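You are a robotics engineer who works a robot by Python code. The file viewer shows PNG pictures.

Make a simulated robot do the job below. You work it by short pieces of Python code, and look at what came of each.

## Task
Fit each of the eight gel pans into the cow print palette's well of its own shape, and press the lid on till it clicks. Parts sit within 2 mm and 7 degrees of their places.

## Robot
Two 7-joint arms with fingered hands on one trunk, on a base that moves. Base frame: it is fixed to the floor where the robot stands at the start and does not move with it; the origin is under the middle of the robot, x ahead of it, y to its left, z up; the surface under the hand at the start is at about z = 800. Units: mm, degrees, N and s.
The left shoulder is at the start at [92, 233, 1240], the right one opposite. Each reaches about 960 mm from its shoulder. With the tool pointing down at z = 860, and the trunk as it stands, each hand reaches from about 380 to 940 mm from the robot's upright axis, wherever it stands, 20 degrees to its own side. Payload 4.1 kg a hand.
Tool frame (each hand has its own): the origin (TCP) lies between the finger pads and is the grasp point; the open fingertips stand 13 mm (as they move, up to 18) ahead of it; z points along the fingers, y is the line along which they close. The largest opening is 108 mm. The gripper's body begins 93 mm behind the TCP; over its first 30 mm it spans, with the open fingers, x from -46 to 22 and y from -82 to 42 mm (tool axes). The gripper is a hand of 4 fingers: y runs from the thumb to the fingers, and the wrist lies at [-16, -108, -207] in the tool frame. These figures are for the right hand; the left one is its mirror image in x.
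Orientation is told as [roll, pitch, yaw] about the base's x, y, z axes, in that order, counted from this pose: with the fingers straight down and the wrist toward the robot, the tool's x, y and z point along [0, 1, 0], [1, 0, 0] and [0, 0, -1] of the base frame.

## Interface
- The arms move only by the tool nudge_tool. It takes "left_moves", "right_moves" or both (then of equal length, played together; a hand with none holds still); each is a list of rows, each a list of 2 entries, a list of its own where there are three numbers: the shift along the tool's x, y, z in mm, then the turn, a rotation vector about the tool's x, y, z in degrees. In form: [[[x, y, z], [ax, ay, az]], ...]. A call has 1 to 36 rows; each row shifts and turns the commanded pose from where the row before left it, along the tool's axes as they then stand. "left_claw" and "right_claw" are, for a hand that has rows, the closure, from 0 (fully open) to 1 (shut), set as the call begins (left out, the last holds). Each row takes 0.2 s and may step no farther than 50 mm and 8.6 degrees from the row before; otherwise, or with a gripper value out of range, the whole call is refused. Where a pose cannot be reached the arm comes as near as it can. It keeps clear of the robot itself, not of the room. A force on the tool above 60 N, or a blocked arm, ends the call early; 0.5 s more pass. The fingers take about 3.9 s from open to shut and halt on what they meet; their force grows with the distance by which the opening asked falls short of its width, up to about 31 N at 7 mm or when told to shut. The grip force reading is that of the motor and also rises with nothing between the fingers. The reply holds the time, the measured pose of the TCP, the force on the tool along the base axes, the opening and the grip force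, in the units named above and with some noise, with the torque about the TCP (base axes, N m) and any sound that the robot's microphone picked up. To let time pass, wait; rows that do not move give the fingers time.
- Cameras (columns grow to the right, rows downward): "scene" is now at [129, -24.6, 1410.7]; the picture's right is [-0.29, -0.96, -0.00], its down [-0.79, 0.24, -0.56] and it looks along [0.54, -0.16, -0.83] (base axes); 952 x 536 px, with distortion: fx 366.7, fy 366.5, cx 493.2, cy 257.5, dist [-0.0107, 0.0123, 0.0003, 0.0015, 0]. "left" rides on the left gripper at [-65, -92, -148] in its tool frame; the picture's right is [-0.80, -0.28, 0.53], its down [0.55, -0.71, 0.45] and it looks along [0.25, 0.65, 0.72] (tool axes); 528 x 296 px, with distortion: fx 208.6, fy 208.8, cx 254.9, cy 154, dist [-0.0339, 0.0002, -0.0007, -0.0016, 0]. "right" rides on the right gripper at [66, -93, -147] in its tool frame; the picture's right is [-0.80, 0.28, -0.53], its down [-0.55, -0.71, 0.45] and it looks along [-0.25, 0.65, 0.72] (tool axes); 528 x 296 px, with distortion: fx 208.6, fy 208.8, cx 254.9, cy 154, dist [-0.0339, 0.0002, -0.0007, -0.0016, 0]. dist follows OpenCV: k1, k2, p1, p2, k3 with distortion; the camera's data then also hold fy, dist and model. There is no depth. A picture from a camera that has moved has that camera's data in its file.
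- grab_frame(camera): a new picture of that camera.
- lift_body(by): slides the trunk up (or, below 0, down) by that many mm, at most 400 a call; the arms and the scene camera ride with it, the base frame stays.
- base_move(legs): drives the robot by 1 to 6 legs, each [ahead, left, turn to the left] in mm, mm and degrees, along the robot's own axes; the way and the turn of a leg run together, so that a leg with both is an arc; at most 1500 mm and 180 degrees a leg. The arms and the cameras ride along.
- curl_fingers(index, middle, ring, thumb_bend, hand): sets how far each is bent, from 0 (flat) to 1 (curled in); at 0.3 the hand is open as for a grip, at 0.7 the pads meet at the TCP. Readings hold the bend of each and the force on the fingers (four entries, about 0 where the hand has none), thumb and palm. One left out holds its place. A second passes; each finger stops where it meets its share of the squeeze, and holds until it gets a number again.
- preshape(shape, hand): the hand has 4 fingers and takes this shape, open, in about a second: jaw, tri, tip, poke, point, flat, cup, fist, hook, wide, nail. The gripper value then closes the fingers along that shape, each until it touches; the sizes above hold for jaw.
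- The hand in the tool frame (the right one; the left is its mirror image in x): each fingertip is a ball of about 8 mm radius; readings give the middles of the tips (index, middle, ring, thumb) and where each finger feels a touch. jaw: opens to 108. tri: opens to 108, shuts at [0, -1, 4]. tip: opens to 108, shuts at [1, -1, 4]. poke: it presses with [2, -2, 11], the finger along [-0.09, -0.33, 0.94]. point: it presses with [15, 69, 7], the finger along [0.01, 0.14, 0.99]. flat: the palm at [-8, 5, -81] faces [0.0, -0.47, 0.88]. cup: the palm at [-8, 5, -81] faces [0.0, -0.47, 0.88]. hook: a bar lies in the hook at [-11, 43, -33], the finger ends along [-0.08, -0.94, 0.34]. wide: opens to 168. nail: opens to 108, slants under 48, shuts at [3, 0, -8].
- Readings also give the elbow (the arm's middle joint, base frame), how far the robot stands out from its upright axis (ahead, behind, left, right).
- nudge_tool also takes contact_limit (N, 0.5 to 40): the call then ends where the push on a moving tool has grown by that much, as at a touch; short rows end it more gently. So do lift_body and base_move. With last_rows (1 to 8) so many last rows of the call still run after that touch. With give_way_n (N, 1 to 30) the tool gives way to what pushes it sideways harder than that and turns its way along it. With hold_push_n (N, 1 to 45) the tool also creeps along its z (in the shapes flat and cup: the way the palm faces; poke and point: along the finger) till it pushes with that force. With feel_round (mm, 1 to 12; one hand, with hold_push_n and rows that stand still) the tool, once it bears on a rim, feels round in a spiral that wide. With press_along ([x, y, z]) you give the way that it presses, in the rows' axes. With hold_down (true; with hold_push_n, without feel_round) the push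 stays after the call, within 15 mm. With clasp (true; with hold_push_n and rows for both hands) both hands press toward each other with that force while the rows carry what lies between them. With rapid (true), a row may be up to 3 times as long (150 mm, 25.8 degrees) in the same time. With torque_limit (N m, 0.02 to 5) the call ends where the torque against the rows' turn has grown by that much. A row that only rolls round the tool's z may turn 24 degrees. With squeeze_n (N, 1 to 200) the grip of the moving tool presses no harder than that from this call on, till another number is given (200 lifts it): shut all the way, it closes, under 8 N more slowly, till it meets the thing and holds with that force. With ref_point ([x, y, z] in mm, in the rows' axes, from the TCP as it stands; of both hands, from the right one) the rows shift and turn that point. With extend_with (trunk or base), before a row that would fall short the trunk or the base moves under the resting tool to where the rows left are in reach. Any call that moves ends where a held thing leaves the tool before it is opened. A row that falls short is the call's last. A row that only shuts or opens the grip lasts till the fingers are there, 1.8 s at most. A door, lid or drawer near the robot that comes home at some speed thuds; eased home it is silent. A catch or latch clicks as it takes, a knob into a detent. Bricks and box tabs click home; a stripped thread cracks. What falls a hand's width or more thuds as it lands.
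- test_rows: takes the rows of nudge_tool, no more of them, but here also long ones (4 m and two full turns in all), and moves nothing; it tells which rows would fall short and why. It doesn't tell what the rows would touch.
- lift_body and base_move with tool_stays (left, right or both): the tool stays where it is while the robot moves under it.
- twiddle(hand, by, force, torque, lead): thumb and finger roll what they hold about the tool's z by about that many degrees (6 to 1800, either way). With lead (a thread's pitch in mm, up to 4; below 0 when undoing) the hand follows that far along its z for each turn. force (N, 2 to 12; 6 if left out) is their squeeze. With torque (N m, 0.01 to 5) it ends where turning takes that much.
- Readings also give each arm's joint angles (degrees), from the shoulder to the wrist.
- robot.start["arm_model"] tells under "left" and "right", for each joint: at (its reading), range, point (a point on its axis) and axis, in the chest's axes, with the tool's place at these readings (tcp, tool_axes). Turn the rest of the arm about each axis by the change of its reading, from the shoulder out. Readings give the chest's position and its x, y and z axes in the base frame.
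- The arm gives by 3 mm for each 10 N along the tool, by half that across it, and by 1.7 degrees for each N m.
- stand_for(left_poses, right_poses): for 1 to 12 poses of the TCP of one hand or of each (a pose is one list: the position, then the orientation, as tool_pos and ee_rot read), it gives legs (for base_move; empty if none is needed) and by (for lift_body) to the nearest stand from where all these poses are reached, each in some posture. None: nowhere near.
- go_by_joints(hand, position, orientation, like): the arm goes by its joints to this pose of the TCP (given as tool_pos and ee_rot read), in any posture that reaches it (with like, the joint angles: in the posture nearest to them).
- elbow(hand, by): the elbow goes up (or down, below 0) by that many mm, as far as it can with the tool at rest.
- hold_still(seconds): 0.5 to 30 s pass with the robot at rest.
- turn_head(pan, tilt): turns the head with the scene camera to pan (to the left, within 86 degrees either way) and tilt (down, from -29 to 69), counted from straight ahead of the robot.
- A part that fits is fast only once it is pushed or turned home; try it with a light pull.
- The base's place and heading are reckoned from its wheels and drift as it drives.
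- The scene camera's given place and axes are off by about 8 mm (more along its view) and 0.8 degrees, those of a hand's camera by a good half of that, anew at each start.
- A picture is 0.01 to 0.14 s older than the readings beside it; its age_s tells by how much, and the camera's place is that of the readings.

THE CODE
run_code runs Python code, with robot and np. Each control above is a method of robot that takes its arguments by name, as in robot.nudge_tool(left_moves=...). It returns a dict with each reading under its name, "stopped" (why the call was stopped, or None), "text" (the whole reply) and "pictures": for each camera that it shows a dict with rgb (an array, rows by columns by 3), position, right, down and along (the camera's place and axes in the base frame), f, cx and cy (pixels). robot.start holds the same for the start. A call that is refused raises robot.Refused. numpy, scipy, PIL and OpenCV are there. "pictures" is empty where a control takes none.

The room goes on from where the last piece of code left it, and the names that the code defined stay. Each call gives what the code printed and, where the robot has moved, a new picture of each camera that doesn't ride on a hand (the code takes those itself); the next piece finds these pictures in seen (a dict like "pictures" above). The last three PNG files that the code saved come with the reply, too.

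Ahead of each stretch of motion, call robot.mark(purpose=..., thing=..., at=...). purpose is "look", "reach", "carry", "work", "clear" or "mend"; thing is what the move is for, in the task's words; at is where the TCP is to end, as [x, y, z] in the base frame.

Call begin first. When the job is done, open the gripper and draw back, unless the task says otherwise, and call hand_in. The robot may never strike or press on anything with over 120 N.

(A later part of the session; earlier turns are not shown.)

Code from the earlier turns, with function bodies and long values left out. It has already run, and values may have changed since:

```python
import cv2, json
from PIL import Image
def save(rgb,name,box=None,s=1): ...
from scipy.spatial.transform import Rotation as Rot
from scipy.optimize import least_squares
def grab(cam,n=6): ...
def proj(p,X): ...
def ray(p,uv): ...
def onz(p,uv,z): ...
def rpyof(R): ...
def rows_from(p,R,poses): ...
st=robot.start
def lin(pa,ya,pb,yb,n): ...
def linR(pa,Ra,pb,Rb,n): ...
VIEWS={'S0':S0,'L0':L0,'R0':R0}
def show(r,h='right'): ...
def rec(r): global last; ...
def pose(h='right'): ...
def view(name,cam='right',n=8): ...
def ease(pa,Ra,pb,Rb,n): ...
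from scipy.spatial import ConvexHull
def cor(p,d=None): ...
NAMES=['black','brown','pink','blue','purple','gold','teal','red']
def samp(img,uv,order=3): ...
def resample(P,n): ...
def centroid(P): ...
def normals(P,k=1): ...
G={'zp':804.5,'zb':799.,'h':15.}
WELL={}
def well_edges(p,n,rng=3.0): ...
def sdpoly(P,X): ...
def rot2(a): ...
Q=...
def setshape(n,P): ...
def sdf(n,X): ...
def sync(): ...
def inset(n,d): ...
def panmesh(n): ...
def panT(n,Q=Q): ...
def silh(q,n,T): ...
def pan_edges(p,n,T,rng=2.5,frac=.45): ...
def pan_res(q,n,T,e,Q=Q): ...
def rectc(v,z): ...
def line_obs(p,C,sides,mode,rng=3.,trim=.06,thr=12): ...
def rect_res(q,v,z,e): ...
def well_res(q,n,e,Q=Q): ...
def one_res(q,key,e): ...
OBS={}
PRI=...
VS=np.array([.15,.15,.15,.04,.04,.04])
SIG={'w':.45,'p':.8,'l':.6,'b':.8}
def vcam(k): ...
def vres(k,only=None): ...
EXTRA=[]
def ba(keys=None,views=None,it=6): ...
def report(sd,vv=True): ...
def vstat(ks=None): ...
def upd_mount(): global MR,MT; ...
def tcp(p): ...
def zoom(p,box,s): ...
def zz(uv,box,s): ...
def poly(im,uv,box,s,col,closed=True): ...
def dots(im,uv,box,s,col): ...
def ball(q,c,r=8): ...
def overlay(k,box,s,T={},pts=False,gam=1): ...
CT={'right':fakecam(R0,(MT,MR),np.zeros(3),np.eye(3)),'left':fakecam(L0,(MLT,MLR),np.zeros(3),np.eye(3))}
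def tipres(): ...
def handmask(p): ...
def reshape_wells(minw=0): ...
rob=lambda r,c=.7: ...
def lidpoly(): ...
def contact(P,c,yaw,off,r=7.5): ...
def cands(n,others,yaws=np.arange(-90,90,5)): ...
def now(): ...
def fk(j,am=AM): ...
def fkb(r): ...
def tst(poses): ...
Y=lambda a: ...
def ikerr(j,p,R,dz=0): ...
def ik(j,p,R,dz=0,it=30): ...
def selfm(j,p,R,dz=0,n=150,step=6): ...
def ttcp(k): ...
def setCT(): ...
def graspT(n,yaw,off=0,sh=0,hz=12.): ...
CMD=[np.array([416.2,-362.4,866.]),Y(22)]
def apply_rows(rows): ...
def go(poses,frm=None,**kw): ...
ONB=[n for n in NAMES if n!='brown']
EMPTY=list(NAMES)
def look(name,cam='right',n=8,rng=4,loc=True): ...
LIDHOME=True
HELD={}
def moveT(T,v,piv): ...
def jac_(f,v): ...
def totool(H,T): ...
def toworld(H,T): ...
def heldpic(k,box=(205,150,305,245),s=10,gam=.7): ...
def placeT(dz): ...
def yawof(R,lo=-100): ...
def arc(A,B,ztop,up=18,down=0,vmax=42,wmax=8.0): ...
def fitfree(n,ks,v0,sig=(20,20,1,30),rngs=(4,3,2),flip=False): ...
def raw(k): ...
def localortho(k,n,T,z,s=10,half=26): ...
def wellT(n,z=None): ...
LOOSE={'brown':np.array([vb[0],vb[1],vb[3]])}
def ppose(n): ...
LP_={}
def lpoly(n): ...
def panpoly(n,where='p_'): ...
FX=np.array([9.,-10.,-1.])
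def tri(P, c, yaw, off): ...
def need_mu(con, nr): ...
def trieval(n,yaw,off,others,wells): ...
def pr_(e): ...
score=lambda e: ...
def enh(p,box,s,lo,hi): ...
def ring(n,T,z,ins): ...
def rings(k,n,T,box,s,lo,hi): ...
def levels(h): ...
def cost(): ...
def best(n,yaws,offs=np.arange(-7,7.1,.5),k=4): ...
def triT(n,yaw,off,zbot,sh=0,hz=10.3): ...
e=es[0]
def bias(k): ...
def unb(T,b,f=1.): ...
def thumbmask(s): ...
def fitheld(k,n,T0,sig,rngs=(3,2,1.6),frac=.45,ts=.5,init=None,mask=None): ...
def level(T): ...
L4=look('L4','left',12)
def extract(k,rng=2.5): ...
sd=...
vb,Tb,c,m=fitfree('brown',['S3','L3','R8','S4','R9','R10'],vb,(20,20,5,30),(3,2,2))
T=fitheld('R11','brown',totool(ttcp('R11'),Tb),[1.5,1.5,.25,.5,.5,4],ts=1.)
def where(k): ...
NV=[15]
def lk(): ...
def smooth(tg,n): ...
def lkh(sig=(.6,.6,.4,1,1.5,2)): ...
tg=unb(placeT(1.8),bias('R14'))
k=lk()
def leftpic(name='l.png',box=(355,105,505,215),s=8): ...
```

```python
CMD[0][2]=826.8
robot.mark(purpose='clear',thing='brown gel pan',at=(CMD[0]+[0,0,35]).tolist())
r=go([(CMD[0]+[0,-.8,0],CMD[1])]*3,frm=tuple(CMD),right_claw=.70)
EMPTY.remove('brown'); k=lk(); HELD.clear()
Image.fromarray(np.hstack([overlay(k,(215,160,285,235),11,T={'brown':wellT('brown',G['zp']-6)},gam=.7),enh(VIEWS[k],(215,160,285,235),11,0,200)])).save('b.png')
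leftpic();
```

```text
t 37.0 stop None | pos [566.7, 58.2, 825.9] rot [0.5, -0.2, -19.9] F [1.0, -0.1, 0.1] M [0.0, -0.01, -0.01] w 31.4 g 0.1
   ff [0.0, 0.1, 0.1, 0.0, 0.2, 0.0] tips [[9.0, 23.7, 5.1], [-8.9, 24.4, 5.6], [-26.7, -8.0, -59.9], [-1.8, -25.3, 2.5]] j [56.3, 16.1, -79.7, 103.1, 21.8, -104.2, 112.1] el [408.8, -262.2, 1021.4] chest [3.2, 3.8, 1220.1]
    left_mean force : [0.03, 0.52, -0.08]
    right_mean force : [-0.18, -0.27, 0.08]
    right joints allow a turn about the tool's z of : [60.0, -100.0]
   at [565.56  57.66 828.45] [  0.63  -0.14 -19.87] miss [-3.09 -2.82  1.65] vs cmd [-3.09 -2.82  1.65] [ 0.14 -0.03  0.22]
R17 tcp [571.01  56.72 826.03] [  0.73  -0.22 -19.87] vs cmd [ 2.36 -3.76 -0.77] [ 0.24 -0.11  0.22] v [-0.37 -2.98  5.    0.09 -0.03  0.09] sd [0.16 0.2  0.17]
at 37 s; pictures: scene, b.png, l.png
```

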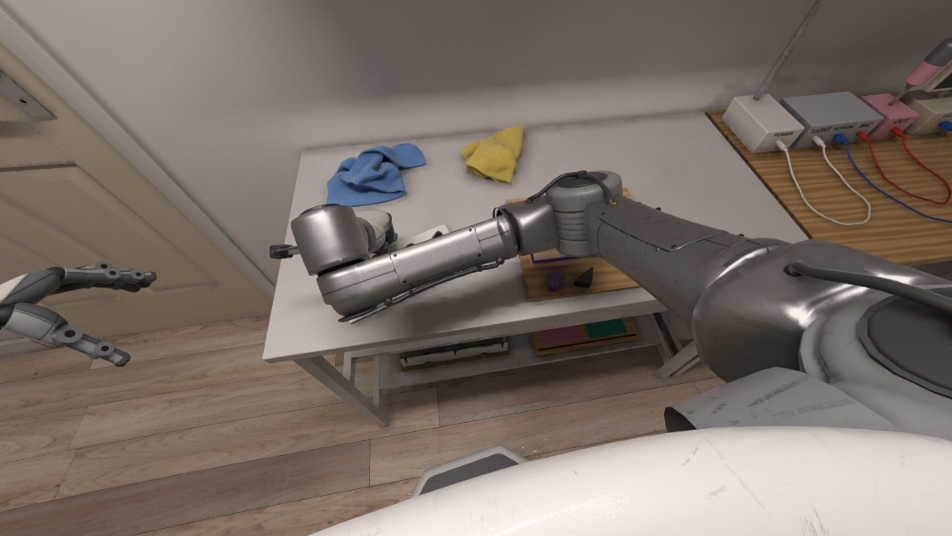

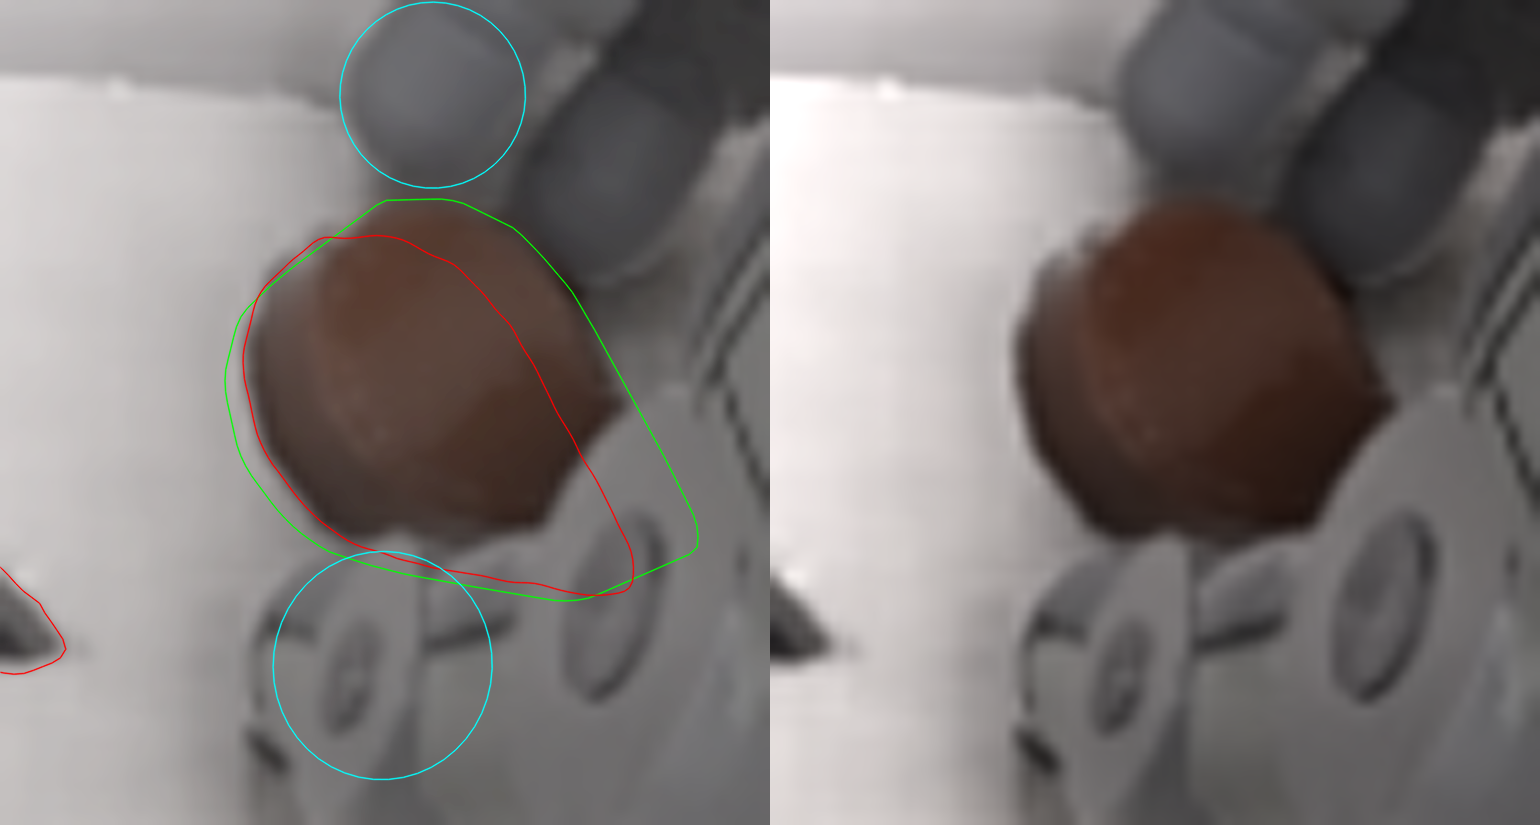

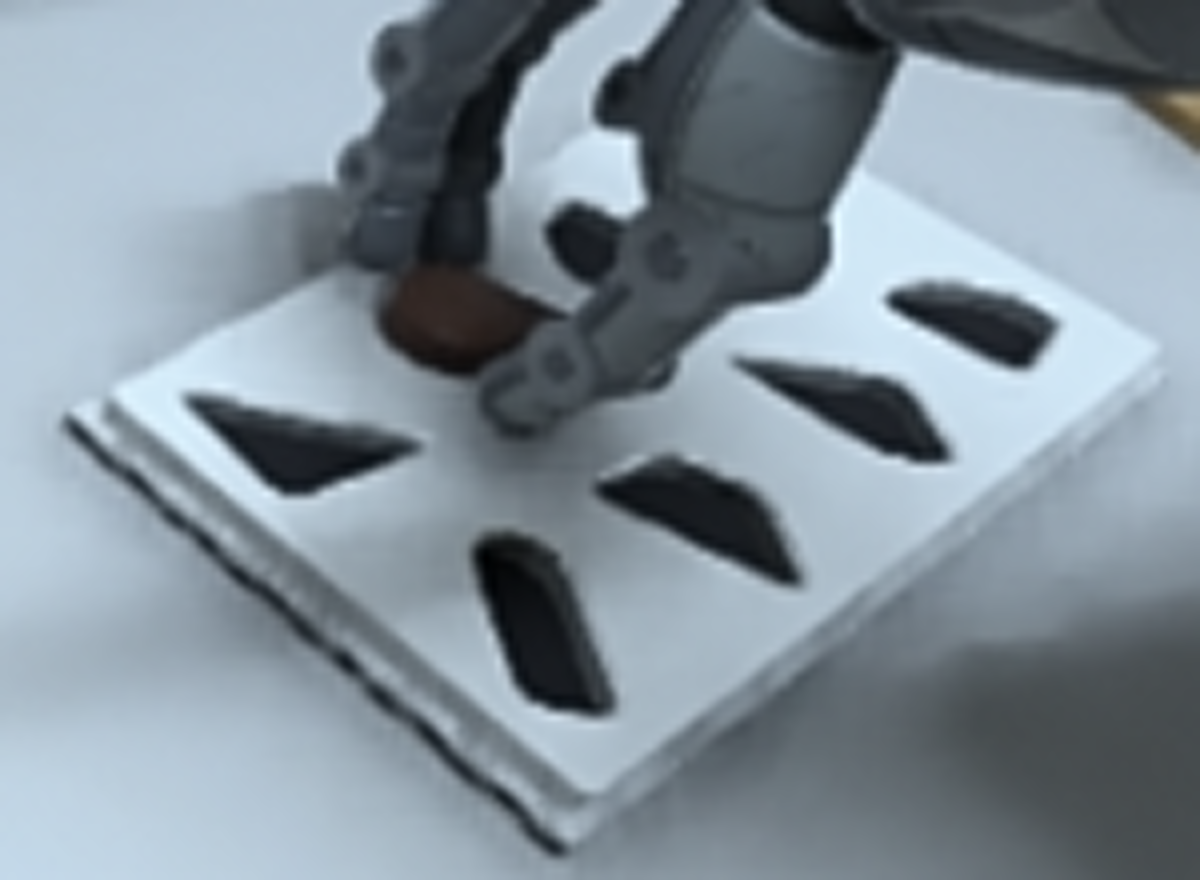

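```python
FX[:]=[9.3,-9.1,-.7]
for n in NAMES: LP_[n]=lpoly(n)
def placeyaws(n,y):
    d=Q['w_'+n][2]-ppose(n)[2]; return [round(y+d+k) for k in(-360,0,360) if -80<=y+d+k<=250]
for n in ONB:
    L=[]
    for yaw in range(-75,250,4):
        if not placeyaws(n,yaw): continue
        es=[e for off in range(-7,8) if (e:=trieval(n,yaw,off,[],[]))]
        if es: e=min(es,key=score); L.append(trieval(n,yaw,e['off'],ONB,NAMES))
    print(n,'turn',round(Q['w_'+n][2]-ppose(n)[2],1)); sel=[]
    for e in sorted(L,key=score):
        if all(abs(e['yaw']-s['yaw'])>14 for s in sel) and score(e)<36: sel.append(e)
    for e in sel[:5]: print(placeyaws(n,e['yaw']),end=''); pr_(e)
def tstc(poses):
    r=robot.test_rows(right_moves=rows_from(CMD[0],CMD[1],poses)); return r.get('right hand would fall short')
c0=CMD[0]+[0,0,35]
print(tstc(lin(c0,-20,[430,-250,860],55,8)+[([430,-250,820],Y(55))]+lin([430,-250,860],55,[502,97,860],241,20)+[([502,97,825],Y(241))]))
print(tstc(lin(c0,-20,[430,-250,860],235,20)+[([430,-250,820],Y(235))]+lin([430,-250,860],235,[502,97,860],61,12)+[([502,97,825],Y(61))]))
```

```text
black turn -56.0
[-39]  yaw   17 off  3.0 mu  3.3 worst 14.3 ang [-4. -2.  3.] dy -1.1 w 24.8 lid 15.3 pan 20.3 purple well 17.4 brown
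[141]  yaw  197 off -2.0 mu  3.6 worst 10.5 ang [-42.  43.   5.] dy -1.0 w 20.6 lid 19.3 pan 27.1 purple well 16.1 purple
[9]  yaw   65 off  6.0 mu  2.3 worst 13.4 ang [-43.  46.  -6.] dy  7.1 w 29.8 lid 17.5 pan 13.1 purple well 12.9 purple
[-23]  yaw   33 off  3.0 mu 15.1 worst 18.3 ang [12. 13. 10.] dy  4.0 w 25.8 lid 13.6 pan 17.3 purple well 17.3 brown
pink turn 146.5
[28]  yaw  241 off -3.0 mu  3.4 worst  7.6 ang [-20.  17.  -2.] dy  0.1 w 28.1 lid 21.1 pan 60.4 black well 13.1 teal
[196]  yaw   49 off  3.0 mu  4.5 worst  8.9 ang [-21.  20.   5.] dy -0.3 w 27.8 lid 10.1 pan 60.7 black well  8.4 teal
[240]  yaw   93 off  0.0 mu  0.7 worst  7.5 ang [-40.  39.   1.] dy  0.2 w 27.2 lid 22.7 pan 60.8 black well  5.9 blue
[216]  yaw   69 off  1.0 mu  2.1 worst 10.0 ang [-24.  24.  -1.] dy  2.2 w 28.9 lid 14.7 pan 61.0 black well  8.0 teal
[-64]  yaw  149 off  1.0 mu  1.5 worst 15.5 ang [-9.  6.  2.] dy  0.8 w 31.3 lid  4.8 pan 70.1 black well  5.0 blue
blue turn 12.6
[46]  yaw   33 off  1.0 mu  3.6 worst  8.6 ang [-4. -3.  1.] dy -0.2 w 21.6 lid 10.7 pan 14.5 gold well 18.6 pink
[226]  yaw  213 off  0.0 mu  1.8 worst 11.5 ang [-17.  17.   2.] dy -0.2 w 20.0 lid  5.9 pan  8.0 gold well 18.4 red
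[142]  yaw  129 off -3.0 mu  1.1 worst 13.1 ang [-32.  29.   1.] dy -3.2 w 40.4 lid -0.4 pan 13.5 gold well  8.2 pink
[-50]  yaw  -63 off  3.0 mu  8.0 worst 12.4 ang [-27.  33.   7.] dy  3.0 w 40.2 lid  7.2 pan  0.9 gold well  9.3 pink
purple turn -174.3
[59]  yaw  233 off  1.0 mu  1.5 worst  8.5 ang [-2. -2.  2.] dy -0.6 w 18.6 lid 20.1 pan 11.8 black well 19.1 black
[239]  yaw   53 off -1.0 mu  2.4 worst  9.4 ang [-3. -3.  1.] dy -0.8 w 18.6 lid 11.7 pan 12.2 black well 19.0 gold
[-37]  yaw  137 off  2.0 mu  0.2 worst 11.8 ang [-39.  37.   1.] dy -0.5 w 39.1 lid  3.7 pan 30.1 black well  9.1 gold
[151]  yaw  -35 off  0.0 mu  4.2 worst 17.8 ang [-30.  27.   4.] dy -0.2 w 40.4 lid  0.6 pan 23.6 black well 10.8 black
[-21]  yaw  153 off -1.0 mu  1.7 worst 18.9 ang [-39.  36.   3.] dy -1.5 w 39.7 lid  0.5 pan 28.9 black well  8.6 black
gold turn -138.8
[-58]  yaw   81 off  0.0 mu  3.0 worst  8.8 ang [-24.  21.  -1.] dy -0.1 w 23.1 lid 15.5 pan -0.7 teal well 19.4 purple
[14]  yaw  153 off  3.0 mu  3.0 worst 18.6 ang [-6.  9.  3.] dy  2.8 w 37.0 lid  0.7 pan 16.5 blue well 13.1 brown
[58]  yaw  197 off -1.0 mu  2.5 worst  8.8 ang [-60.  54.  -1.] dy -0.6 w 29.0 lid  2.2 pan  4.7 teal well  9.9 purple
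[110]  yaw  249 off  3.0 mu  5.7 worst 19.4 ang [-11.  -3.  -3.] dy -3.6 w 26.5 lid 12.2 pan -2.7 teal well 12.3 purple
[166]  yaw  -55 off  3.0 mu  2.4 worst 10.6 ang [-45.  47.  -6.] dy  6.1 w 31.9 lid  9.2 pan -3.5 teal well 15.8 brown
teal turn 136.7
[126]  yaw  -11 off  7.0 mu  2.8 worst  9.5 ang [-25.  19.   3.] dy -1.6 w 25.5 lid  1.6 pan 15.2 gold well 12.0 red
[150]  yaw   13 off  6.0 mu  3.5 worst 10.1 ang [-24.  28.   0.] dy  0.5 w 24.2 lid  6.5 pan  8.1 gold well 18.6 gold
[-74]  yaw  149 off -3.0 mu  2.6 worst  7.3 ang [-46.  41.   3.] dy -0.4 w 23.0 lid  2.7 pan  9.3 gold well 13.8 red
[-30]  yaw  193 off -2.0 mu 11.4 worst 16.2 ang [-4.  8. -7.] dy  0.1 w 25.4 lid  3.7 pan 15.4 gold well 13.2 red
[-46]  yaw  177 off -3.0 mu  9.9 worst 14.8 ang [-14.  21.  -5.] dy -2.8 w 25.6 lid  3.5 pan 18.2 gold well 11.4 red
red turn -175.4
[-2]  yaw  173 off  4.0 mu  1.3 worst  9.1 ang [-18.  17.   2.] dy  1.3 w 27.9 lid 10.5 pan 34.8 teal well 17.0 blue
[-62]  yaw  113 off -5.0 mu  1.1 worst  7.8 ang [-25.  23.   2.] dy -2.6 w 29.2 lid 10.4 pan 18.7 teal well 10.6 teal
[-46]  yaw  129 off -3.0 mu  4.1 worst  8.8 ang [-21.  11.  -2.] dy -2.3 w 28.5 lid  9.0 pan 21.7 teal well 13.9 teal
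[-18]  yaw  157 off  1.0 mu  4.0 worst 12.5 ang [-14.  13.   5.] dy -0.0 w 27.0 lid 10.9 pan 29.3 teal well 18.1 blue
[14]  yaw  189 off  6.0 mu  3.0 worst 10.6 ang [-24.  19.   1.] dy  1.8 w 28.5 lid  7.2 pan 41.2 teal well 17.3 blue
None
None
at 37 s; pictures: scene
```

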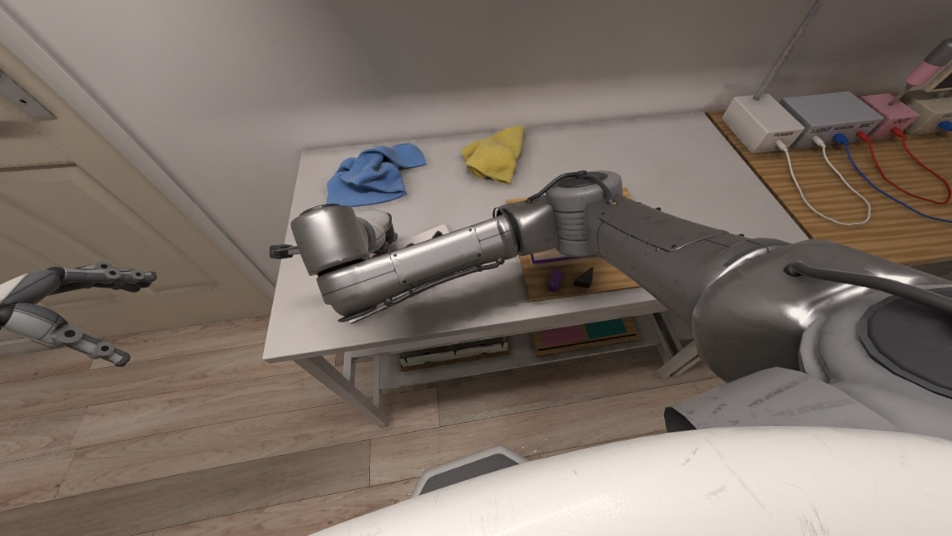

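```python
H=ttcp('R14')
for nm,a,b in(('thIP',(247.5,214),(429.1,140.2)),('thMCP',(270.5,210),(445.5,126.4)),('iDIP',(255.3,153),(405.2,120.6)),('iPIP',(272.3,128.7),(410.5,105.6))):
    f=least_squares(lambda X:np.r_[proj(vcam('R14'),X)-a,proj(vcam('L4'),X)-b],H[0]); print(nm,H[1].T@(f.x-H[0]),f.fun)
def side(k,H,x,s=8):
    ys=np.arange(-60*s,60*s)/s; zs=np.arange(-60*s,25*s)/s; Yg,Zg=np.meshgrid(ys,zs); X=np.stack([np.full_like(Yg,x),Yg,Zg],-1)@H[1].T+H[0]
    uv=proj(vcam(k),X).astype(np.float32); im=cv2.remap(VIEWS[k]['rgb'],uv[...,0],uv[...,1],cv2.INTER_CUBIC); im=((im/255.)**.7*255).astype(np.uint8)
    for y in range(-50,60,10): cv2.line(im,((y+60)*s,0),((y+60)*s,2000),(255,0,0),1); cv2.putText(im,str(y),((y+60)*s+2,12),0,.45,(255,0,0))
    for z in range(-50,25,10): cv2.line(im,(0,(z+60)*s),(2000,(z+60)*s),(255,0,0),1); cv2.putText(im,str(z),(2,(z+60)*s-2),0,.45,(255,0,0))
    return im
Image.fromarray(np.vstack([side('L4',H,0),side('S4',ttcp('R8'),0)])).save('a.png')
```

```text
thIP [ 10.64 -32.02 -18.39] [-0.01 -0.07  0.1   0.13]
thMCP [ 15.07 -41.75 -55.26] [-0.03 -0.18  0.3   0.37]
iDIP [ 18.77  26.35 -10.73] [-0.01  0.04 -0.03 -0.08]
iPIP [ 23.12  31.89 -39.83] [-0.08  0.17 -0.07 -0.4 ]
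at 37 s; pictures: a.png
```

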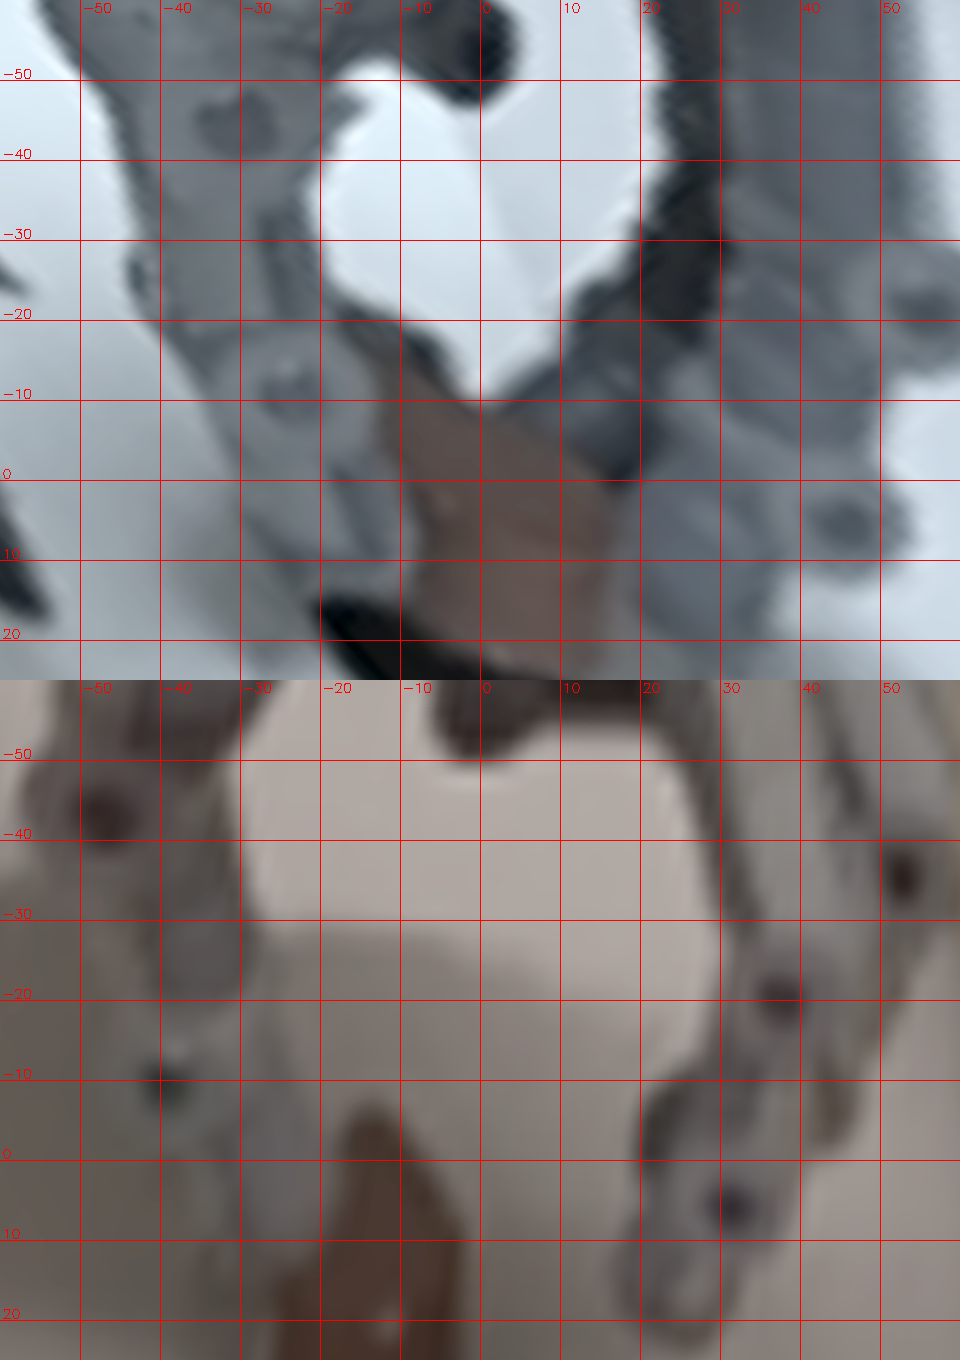

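```python
def spheres(cen,mf,mt):
    top=cen[:2,1].max()+mf; th=cen[2,1]-mt; S=[]
    for fx,dx in((FX[0],2.),(FX[1],0)):
        for u in(0,.5,1): S.append([fx+dx*u,top+9*u,15*u,7.])
    for u in(0,.25,.5,.75,1):
        for dx in(-2*u,2*u): S.append([FX[2]+dx,th-12.6*u,1+21.5*u,8.])
    return np.array(S)   # tool x, tool y, height over the ball's middle, radius
def clear(n,e,mf=2.5,mt=2.5,onb=None,placed=None):
    S=spheres(e['cen'],mf,mt); W=e['c']+np.c_[S[:,1],S[:,0]+e['off']]@rot2(e['yaw']).T; dl=Q['w_'+n][2]-ppose(n)[2]; Ww=(W-ppose(n)[:2])@rot2(dl).T+Q['w_'+n][:2]
    def d(P,W,top):
        a=sdpoly(P,W); b=S[:,2]-top; v=np.where(b>0,np.hypot(np.maximum(a,0),b),a)-S[:,3]; return round(v[:6].min(),1),round(v[6:].min(),1)
    out={'lid':d(lidpoly(),W,24-10)}
    for o in (ONB if onb is None else onb):
        if o!=n: out[o]=d(panpoly(o)[::4],W,17-10)
    for o in (NAMES if placed is None else placed):
        if o!=n: out['w'+o]=d(WELL[o][::3],Ww,11.5-8)
    return {k:tuple(map(float,v)) for k,v in out.items() if min(v)<7}
for n,y,o in(('pink',49,3),('pink',57,3),('pink',241,-3),('blue',33,1),('purple',233,1),('purple',53,-1),('gold',81,0),('teal',13,6),('red',173,4),('red',157,1),('red',129,-3),('black',17,3),('black',197,-2)):
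    e=trieval(n,y,o,[],[]); print(n,y,round(e['worst']),clear(n,e))
for n in('teal','gold'):
    print(n)
    for yaw in range(-75,265,6):
        if not placeyaws(n,yaw): continue
        es=[e for off in range(-9,10) if (e:=trieval(n,yaw,off,[],[])) and e['worst']<24 and abs(e['dy'])<7]
        if es:
            e=max(es,key=lambda e:min([min(v) for k,v in clear(n,e,placed=[],onb=['gold','teal']).items()]+[7])-.15*e['worst']); c=clear(n,e,placed=[],onb=['gold','teal'])
            if min([min(v) for v in c.values()]+[7])>-3: print(yaw,e['off'],'mu',round(e['mu']),round(e['worst']),e['ang'].round(),'dy',round(e['dy'],1),c)
```

```text
pink 49 9 {'wteal': (4.3, 53.1)}
pink 57 11 {'wteal': (5.5, 52.3)}
pink 241 8 {}
blue 33 9 {'lid': (31.8, 0.8)}
purple 233 9 {'black': (5.2, 46.2)}
purple 53 9 {'lid': (6.5, 34.1), 'black': (46.3, 4.2)}
gold 81 9 {'blue': (0.0, 44.7), 'teal': (39.1, -6.3)}
teal 13 10 {'lid': (38.3, -4.8), 'gold': (0.1, 28.2)}
red 173 9 {'lid': (0.3, 54.4)}
red 157 13 {'lid': (0.1, 54.3)}
red 129 9 {'lid': (2.1, 50.4)}
black 17 14 {}
black 197 11 {}
teal
-69 -7 mu 10 22 [-37.  40.  14.] dy -6.1 {'lid': (24.2, -1.4), 'gold': (48.2, 4.1)}
27 3 mu 21 23 [-23.  33. -16.] dy 3.2 {'lid': (36.2, -2.4), 'gold': (-2.7, 34.9)}
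gold
-69 6 mu 18 23 [-35.  31. -18.] dy 4.7 {'teal': (-2.8, 40.3)}
-63 5 mu 13 21 [-41.  40. -14.] dy 5.0 {'teal': (-1.0, 39.9)}
-57 3 mu 3 11 [-40.  45.  -6.] dy 6.8 {'lid': (38.8, 3.3), 'teal': (-0.2, 38.9)}
-51 4 mu 7 17 [-60.  47.  -5.] dy 1.4 {'lid': (39.8, 1.6), 'teal': (3.1, 38.3)}
-45 3 mu 4 14 [-59.  58.  -2.] dy 0.1 {'lid': (40.7, -1.1), 'teal': (4.5, 36.8)}
-39 3 mu 6 14 [-54.  51.  -1.] dy -4.3 {'lid': (44.7, -2.7)}
255 4 mu 5 11 [-4. -8. -3.] dy -1.7 {'teal': (-2.5, 40.0)}
261 1 mu 5 11 [ 2.  2. -2.] dy 0.2 {'teal': (-2.6, 40.2)}
at 37 s; pictures: none, as the robot has not moved
```

```python
Q['dep']=np.array([6.]); SIG['s']=.8; PLACED=[]
def seatT(n):
    w=Q['w_'+n]+Q['s_'+n]; return np.array([w[0],w[1],Q['zp'][0]-Q['dep'][0]]),Rot.from_euler('z',w[2],degrees=True).as_matrix()
def seat_sil(q,n,T=None):
    T=T or seatT(n); X=panmesh(n)@T[1].T+T[0]; X=np.vstack([X[X[:,2]>G['zp']],np.c_[WELL[n],np.full(len(WELL[n]),G['zp'])]])
    if (((X-q['position'])@q['along'])/np.linalg.norm(X-q['position'],axis=1)).min()<.45: return None
    uv=proj(q,X); uv=uv[ConvexHull(uv).vertices]; return resample(uv,int(np.linalg.norm(uv-np.roll(uv,1,0),axis=1).sum()))
def seat_res(q,n,e,T=None):
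    T=T or seatT(n); o=T[1].T@(q['position']-T[0]); h=Q['h'][0]; zs=np.array([Q['zp'][0]-T[0][2],h*.55,h*.75,h-1.5,h]); ins=np.array([0,0,0,0,1.5]); sc=Q['sc'][0]; w=Q['w_'+n]; rs=[]
    for s in(0,.5):
        uv=e[:,:2]+(s+.1)*e[:,2:4]; v=ray(q,uv)@T[1]; X=o[:2]+v[:,None,:2]*((zs[None]-o[2])/v[:,2:3])[...,None]
        a=(sdf(n,X/sc)*sc+ins+Q['cl'][0]).min(1); b=sdf(n,((onz(q,uv,Q['zp'][0])[:,:2]-w[:2])@rot2(w[2]))/sc)*sc+.15; rs.append(np.minimum(a,b))
    return rs[0],np.clip((rs[1]-rs[0])*2,.5*np.median((rs[1]-rs[0])*2),None)
def edges_on(p,uv,rng,frac=.6):
    if uv is None: return None
    N=normals(uv); H,W=p['rgb'].shape[:2]; t=np.arange(-rng,rng+.01,.1)
    pr=samp(p['f32'],uv[:,None]+N[:,None]*t[None,:,None]); D=np.linalg.norm(np.gradient(pr,axis=1),axis=-1)*10
    ins=(uv[:,0]>4)&(uv[:,0]<W-5)&(uv[:,1]>4)&(uv[:,1]<H-5)&(samp(p['occ'].astype(np.float32),uv,1)<.01)&(pr[:,-1].min(1)>85); out=[]
    for i in np.where(ins)[0]:
        d=D[i]; pk=[j for j in range(1,len(t)-1) if d[j]>=d[j-1] and d[j]>d[j+1] and d[j]>frac*d.max() and d[j]>20]
        if pk: out.append(np.r_[uv[i]+N[i]*t[pk[-1]],N[i]])
    return np.array(out) if len(out)>=8 else None
_one=one_res
def one_res(q,key,e): return seat_res(q,key[2:],e) if key[:2]=='s_' else _one(q,key,e)
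_ex2=extract
def extract(k,rng=2.5):
    _ex2(k,rng); p=VIEWS[k]; q=vcam(k)
    for n in p.get('seated',[]):
        e=edges_on(p,seat_sil(q,n),rng)
        if e is not None: OBS[k]['s_'+n]=(e,seat_res(q,n,e)[1])
def seated(n):
    Q['s_'+n]=np.zeros(3); PRI['s_'+n]=np.array([.4,.4,1.5]); PLACED.append(n)
    if n in EMPTY: EMPTY.remove(n)
seated('brown'); LOOSE.clear()
VS[:]=[2,2,2,.08,.08,.08]
def look(name,cam='right',n=8,rng=5,loc=True):
    p=view(name,cam,n); handmask(p); p['pans']=list(ONB); p['wells']=list(EMPTY); p['seated']=list(PLACED); p['lidhome']=LIDHOME
    if cam=='right' and HELD:
        u=silh(cor(CT['right']),HELD['n'],HELD['T']); m=np.zeros_like(p['occ']); cv2.fillPoly(m,[u.round().astype(np.int32)],1); p['occ']|=cv2.dilate(m,np.ones((9,9),np.uint8))
    if loc:
        for g in (rng+2,rng-1,2.2): extract(name,g); sd=ba(['v_'+name],[name],7)
        if cam=='right':
            t,R=ttcp(name); q=vcam(name); rr=np.concatenate([one_res(q,a,e)[0]/s for a,(e,s) in OBS[name].items()])
            print(name,'tcp',t,rpyof(R),'vs cmd',t-CMD[0],rpyof(R)-rpyof(CMD[1]),'v',Q['v_'+name],'sd',sd['v_'+name][:3],'n',len(rr),'mad',np.median(np.abs(rr)).round(2))
    return p
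def show(r,h='right'):
    print('t',r['time_s'],'stop',r['stopped'],'| pos',r[h+'_tool_pos'],r[h+'_ee_rot'],'F',r.get(h+'_mean force',r[h+'_wrist_force']),'w',r[h+'_gripper_width'],'ff',r[h+'_finger forces'],'j',np.round(r[h+'_joint angles']).astype(int))
    print('   tips',[r[h+'_fingertips'][i] for i in(0,1,3)],'touch',r.get(h+'_touch'),'chest z',r['chest position'][2])
    for k in r:
        if k not in st and 'mean force' not in k and 'allow' not in k and 'touch' not in k and 'stopped' not in k: print('   ',k,':',r[k])
def go(poses,**kw):
    rows=rows_from(CMD[0],CMD[1],poses); r=rec(robot.nudge_tool(right_moves=rows,**kw)); show(r); apply_rows(rows); return r
PLAN={}
def plan(n,yaw,off,sh=0,hz=10.8):
    e=trieval(n,yaw,off,[],[]); T=triT(n,yaw,off,G['zb'],sh,hz+.6); PLAN.update(n=n,yaw=yaw,off=off,sh=sh,hz=hz,T=T,e=e)
    print(n,'grasp',T[0],'mu',round(e['mu']),round(e['worst']),e['ang'].round(),'dy',round(e['dy'],1),'centres apart',round(e['w']+13,1)); return T
def claw_for(dist): return float(np.clip(.70-(dist-49.4)/122,0,1))
def placeyaw(): d=Q['w_'+PLAN['n']][2]-Q['p_'+PLAN['n']][2]; return (PLAN['yaw']+d+100)%360-100
def fulltest(path):
    T=PLAN['T']; w=Q['w_'+PLAN['n']]; sub=path[2::3]+[path[-1]]
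    return tstc(sub+[T,(T[0]+[0,0,40],T[1])]+lin(T[0]+[0,0,45],PLAN['yaw'],[w[0],w[1],865],placeyaw(),12)+[([w[0],w[1],824],Y(placeyaw()))])
es=best('pink',range(44,62,2)); e=es[0]; T=plan('pink',e['yaw'],e['off']); print(clear('pink',e,4,4,placed=PLACED))
path=arc(tuple(CMD),(T[0]+[0,0,26],T[1]),872,up=14,down=6); print(len(path)); bad=fulltest(path); print(bad)
if not bad:
    robot.mark(purpose='reach',thing='pink gel pan',at=T[0].tolist())
    r=go(path); k=lk(); print('to go',T[0]-ttcp(k)[0]); Image.fromarray(overlay(k,(0,0,528,296),3)).save('r.png')
```

```text
yaw   52 off  3.0 mu  2.3 worst  8.0 ang [-20.  21.   1.] dy -0.1 w 27.7 lid 10.6 pan 60.7 black well 28.1 brown
  yaw   54 off  2.5 mu  2.9 worst  8.2 ang [-20.  21.  -1.] dy  0.4 w 27.9 lid 11.0 pan 60.6 black well 28.9 brown
  yaw   54 off  3.0 mu  3.3 worst  9.5 ang [-21.  20.  -1.] dy -0.0 w 27.7 lid 11.1 pan 60.8 black well 28.8 brown
  yaw   52 off  2.5 mu  3.5 worst  9.4 ang [-19.  22.   2.] dy  0.3 w 27.8 lid 10.6 pan 60.7 black well 28.1 brown
pink grasp [ 399.58 -412.14  821.22] mu 2 8 [-20.  21.   1.] dy -0.1 centres apart 40.7
{}
17
None
t 41.0 stop None | pos [398.2, -416.4, 846.5] [0.3, -0.3, 52.0] F [0.0, -0.1, -0.2] w 30.6 ff [0.0, 0.0, 0.0, 0.0, 0.0, 0.1] j [  67  103 -115  132   83   -7  -19]
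   tips [[9.4, 23.0, 5.5], [-8.9, 24.4, 5.6], [-1.3, -24.1, 3.7]] touch None chest z 1220.2
R18 tcp [ 397.53 -413.04  846.27] [ 0.36 -0.07 51.94] vs cmd [-2.06 -0.91 -0.95] [ 0.36 -0.07 -0.06] v [-0.19 -2.17  1.61 -0.03 -0.04  0.07] sd [0.23 0.19 0.15] n 679 mad 0.12
to go [  2.06   0.91 -25.05]
at 41 s; pictures: scene, r.png
```

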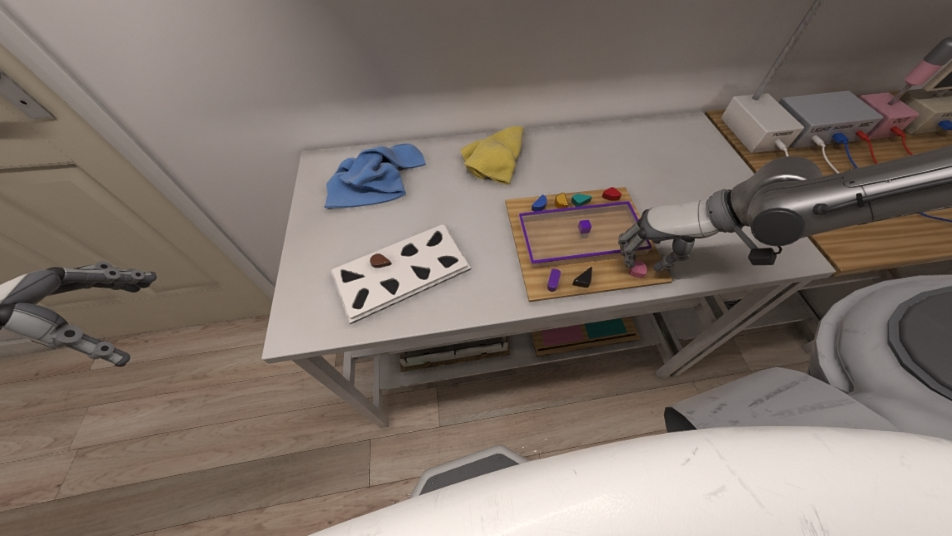

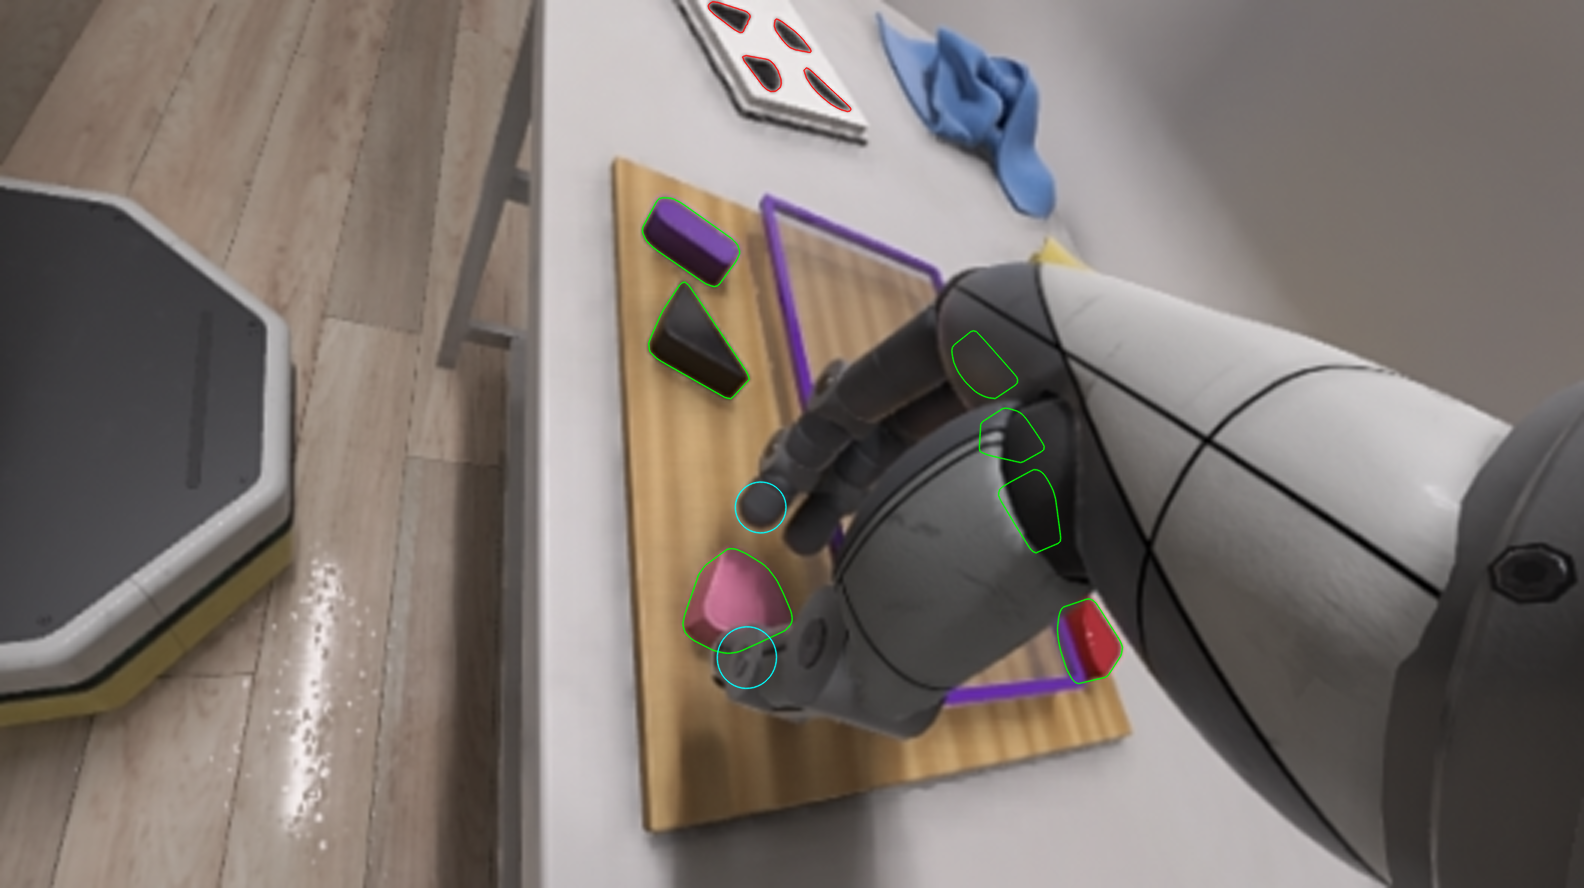

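```python
def refine(k,keys):
    ks=[v for v in OBS if any(a in OBS[v] for a in keys)]; ba(keys+['v_'+k],ks,5)
def descend(k):
    n=PLAN['n']; refine(k,['p_'+n]); T=plan(n,PLAN['yaw'],PLAN['off'],PLAN['sh'],PLAN['hz']); tg=unb(T,bias(k))
    r=go([(tg[0]+[0,0,17],tg[1]),(tg[0]+[0,0,7],tg[1]),tg],contact_limit=3.5); k=lk(); d=T[1].T@(T[0]-ttcp(k)[0]); print('left to go (tool axes)',d); return r,k,d
def close(k,d,sq=4):
    n=PLAN['n']; tg=(CMD[0]+CMD[1]@(np.where(np.abs(d)>.9,d,0)*.8),CMD[1])
    r=go([tg]*4,right_claw=1,squeeze_n=sq); ONB.remove(n); HELD.update(n=n,T=totool(ttcp(k),panT(n))); k=lk()
    T=fitheld(k,n,totool(ttcp(k),panT(n)),[1.5,1.5,.25,.5,.5,4],rngs=(3.5,2.5,1.6),ts=1.); HELD.update(T=T,T0=T); print('pan in hand',T[0]); return k
def two(k,box=(212,155,292,235),s=10,hi=220): return np.hstack([heldpic(k,box,s),enh(VIEWS[k],box,s,0,hi)])
r,k,d=descend(k)
if not r['stopped'] and np.abs(d).max()<3:
    k=close(k,d); Image.fromarray(two(k)).save('b.png')
```

```text
pink grasp [ 399.6  -412.13  821.22] mu 3 8 [-20.  21.   1.] dy -0.1 centres apart 40.7
t 43.2 stop None | pos [400.3, -413.4, 820.9] [-0.1, -0.2, 52.0] F [0.5, 0.6, 0.9] w 31.4 ff [0.7, 0.0, 0.0, 0.0, 0.9, 0.0] j [  52  100 -105  129   60   -4    0]
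   tips [[9.4, 23.0, 5.5], [-8.9, 24.4, 5.6], [-2.1, -25.2, 3.2]] touch [[13.3, 24.4, 13.6], None, None, [2.7, -28.4, 12.7]] chest z 1220.2
R19 tcp [ 399.4  -410.05  820.79] [-0.13 -0.13 51.97] vs cmd [-2.26  1.18 -1.37] [ 0.23 -0.2  -0.1 ] v [-2.19 -2.41 -0.54 -0.02 -0.09  0.09] sd [0.22 0.2  0.15] n 606 mad 0.12
left to go (tool axes) [-1.44 -1.52 -0.42]
t 44.4 stop None | pos [399.2, -414.9, 821.7] [-0.1, -0.3, 52.0] F [0.17, 0.63, 2.1] w 23.3 ff [3.1, 1.9, 0.0, 0.0, 6.5, 0.0] j [  54  100 -107  129   62   -3   -2]
   tips [[9.2, 18.1, 3.8], [-10.9, 19.3, 5.4], [-1.5, -22.4, 3.7]] touch [[8.0, 13.5, 6.3], [-8.2, 13.0, 3.7], None, [0.2, -17.8, 6.3]] chest z 1220.2
R20 tcp [ 399.51 -412.05  820.75] [-0.05 -0.13 51.98] vs cmd [-2.31  0.84 -1.42] [ 0.31 -0.2  -0.08] v [-0.78 -2.65  0.05 -0.05 -0.06  0.09] sd [0.26 0.22 0.16] n 572 mad 0.11
R20 pink in hand: change [-0.19 -1.84 -0.02 -0.08  0.08  1.72] sd [0.14 0.23 0.24 0.49 0.48 1.01] pts 61 mad 0.17 touch [1.07 0.42 2.59]
pan in hand [-3.41 -0.93 14.12]
at 44 s; pictures: scene, b.png
```

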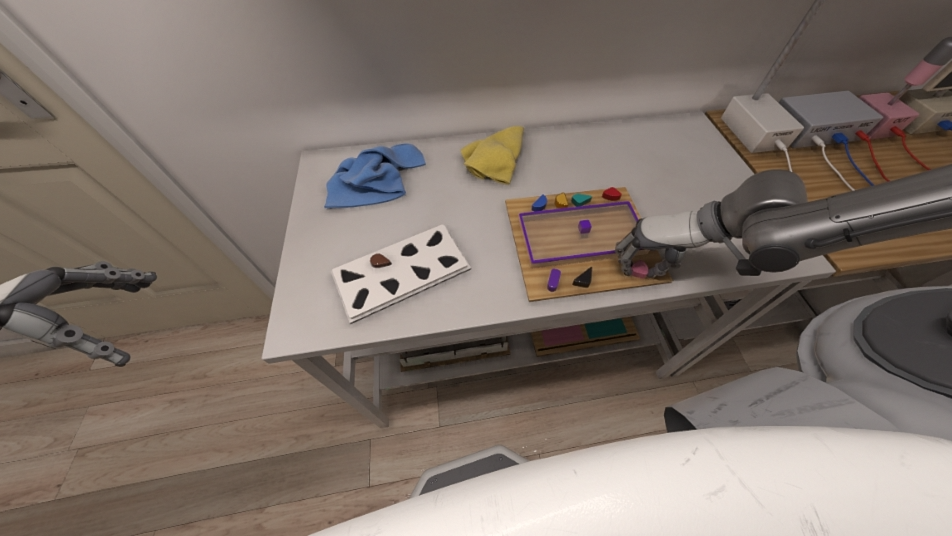

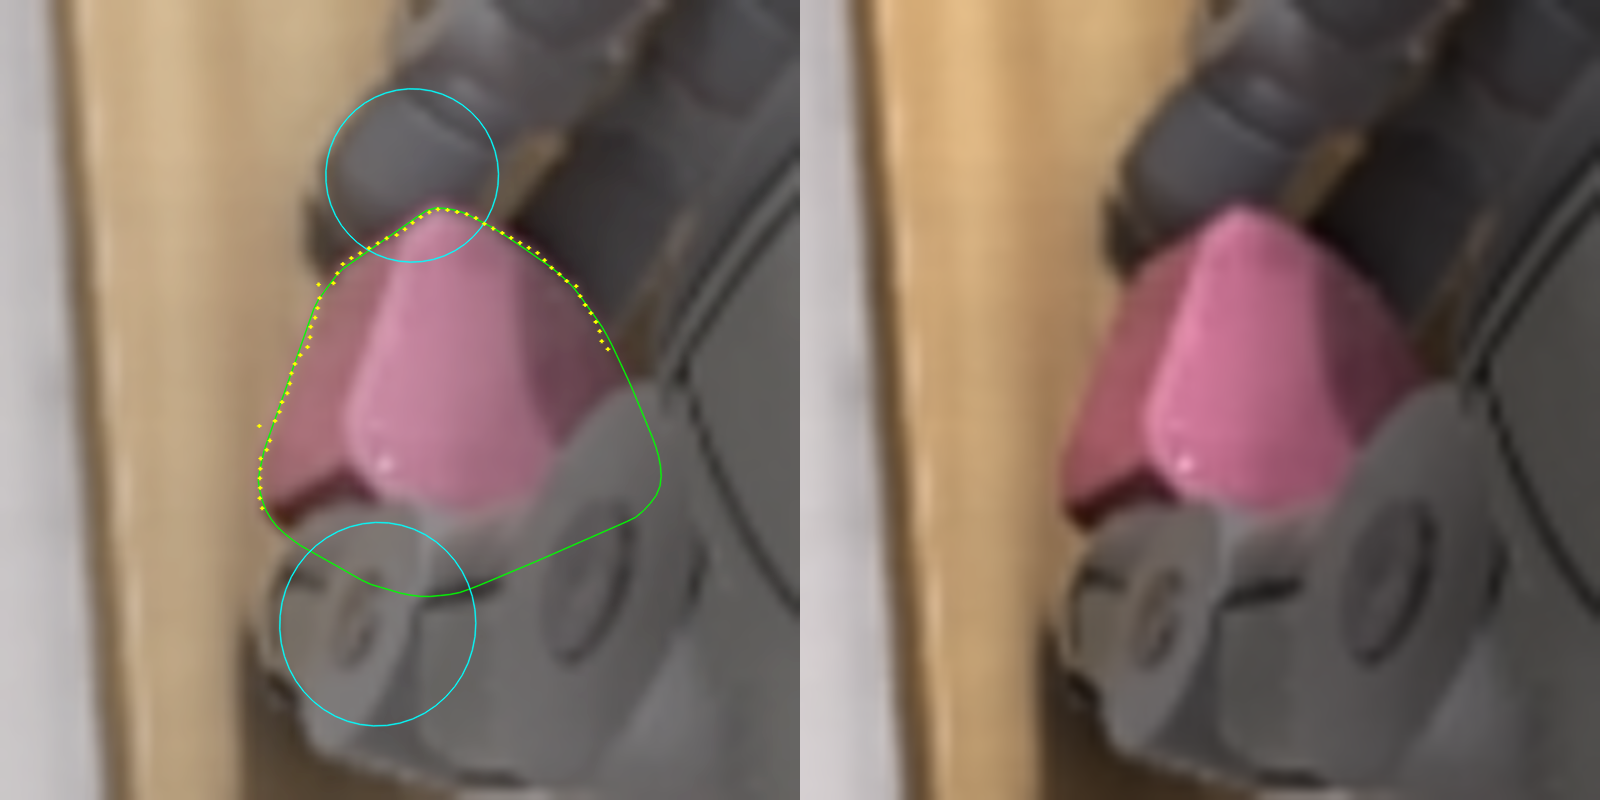

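```python
def carry(dz=9,ztop=872,pre=(0,0,0)):
    tg=placeT(dz); tg=(tg[0]+pre,tg[1]); print('to',tg[0],rpyof(tg[1])); path=arc(tuple(CMD),tg,ztop,up=22,down=12,vmax=38); print(len(path)); bad=tstc(path+[(tg[0]-[0,0,dz+3],tg[1])]); print(bad)
    if bad: return None
    robot.mark(purpose='carry',thing=HELD['n']+' gel pan',at=placeT(-2)[0].tolist())
    r=go(path)
    if r['stopped']: return None
    k=lkh(); Image.fromarray(two(k)).save('b.png'); Image.fromarray(overlay(k,(0,0,528,296),3)).save('r.png'); return k
k=carry()
```

```text
to [582.25  -9.51 835.91] [  -0.13   -0.05 -159.85]
24
None
t 49.7 stop None | pos [580.7, -10.4, 835.4] [-0.2, 0.0, -160.0] F [0.5, 0.6, -0.1] w 22.7 ff [2.3, 1.9, 0.1, 0.1, 4.4, 0.0] j [  84   15  -93   65  119  -96 -138]
   tips [[9.2, 18.1, 3.8], [-10.9, 19.3, 5.4], [-1.5, -22.4, 3.7]] touch [[7.2, 11.3, 5.0], [-7.1, 12.6, 3.7], None, [-1.3, -15.9, 3.2]] chest z 1219.7
R21 tcp [583.42  -9.11 834.8 ] [  -0.1     0.02 -159.72] vs cmd [ 1.17  0.4  -1.12] [0.04 0.07 0.13] v [-2.05  1.92 -0.58  0.22 -0.16  0.04] sd [0.25 0.15 0.13] n 463 mad 0.17
R21 pink in hand: change [ 0.48 -0.22 -0.11 -0.62  0.01 -0.32] sd [0.17 0.26 0.33 0.9  1.08 0.96] pts 62 mad 0.14 touch [-1.29 -0.03  0.5 ]
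R21 pan from its well: dx,dy [ 1.43 -0.02] above rim 7.98 tilt [-0.23  0.5 ] yaw 0.45
at 50 s; pictures: scene, b.png, r.png
```

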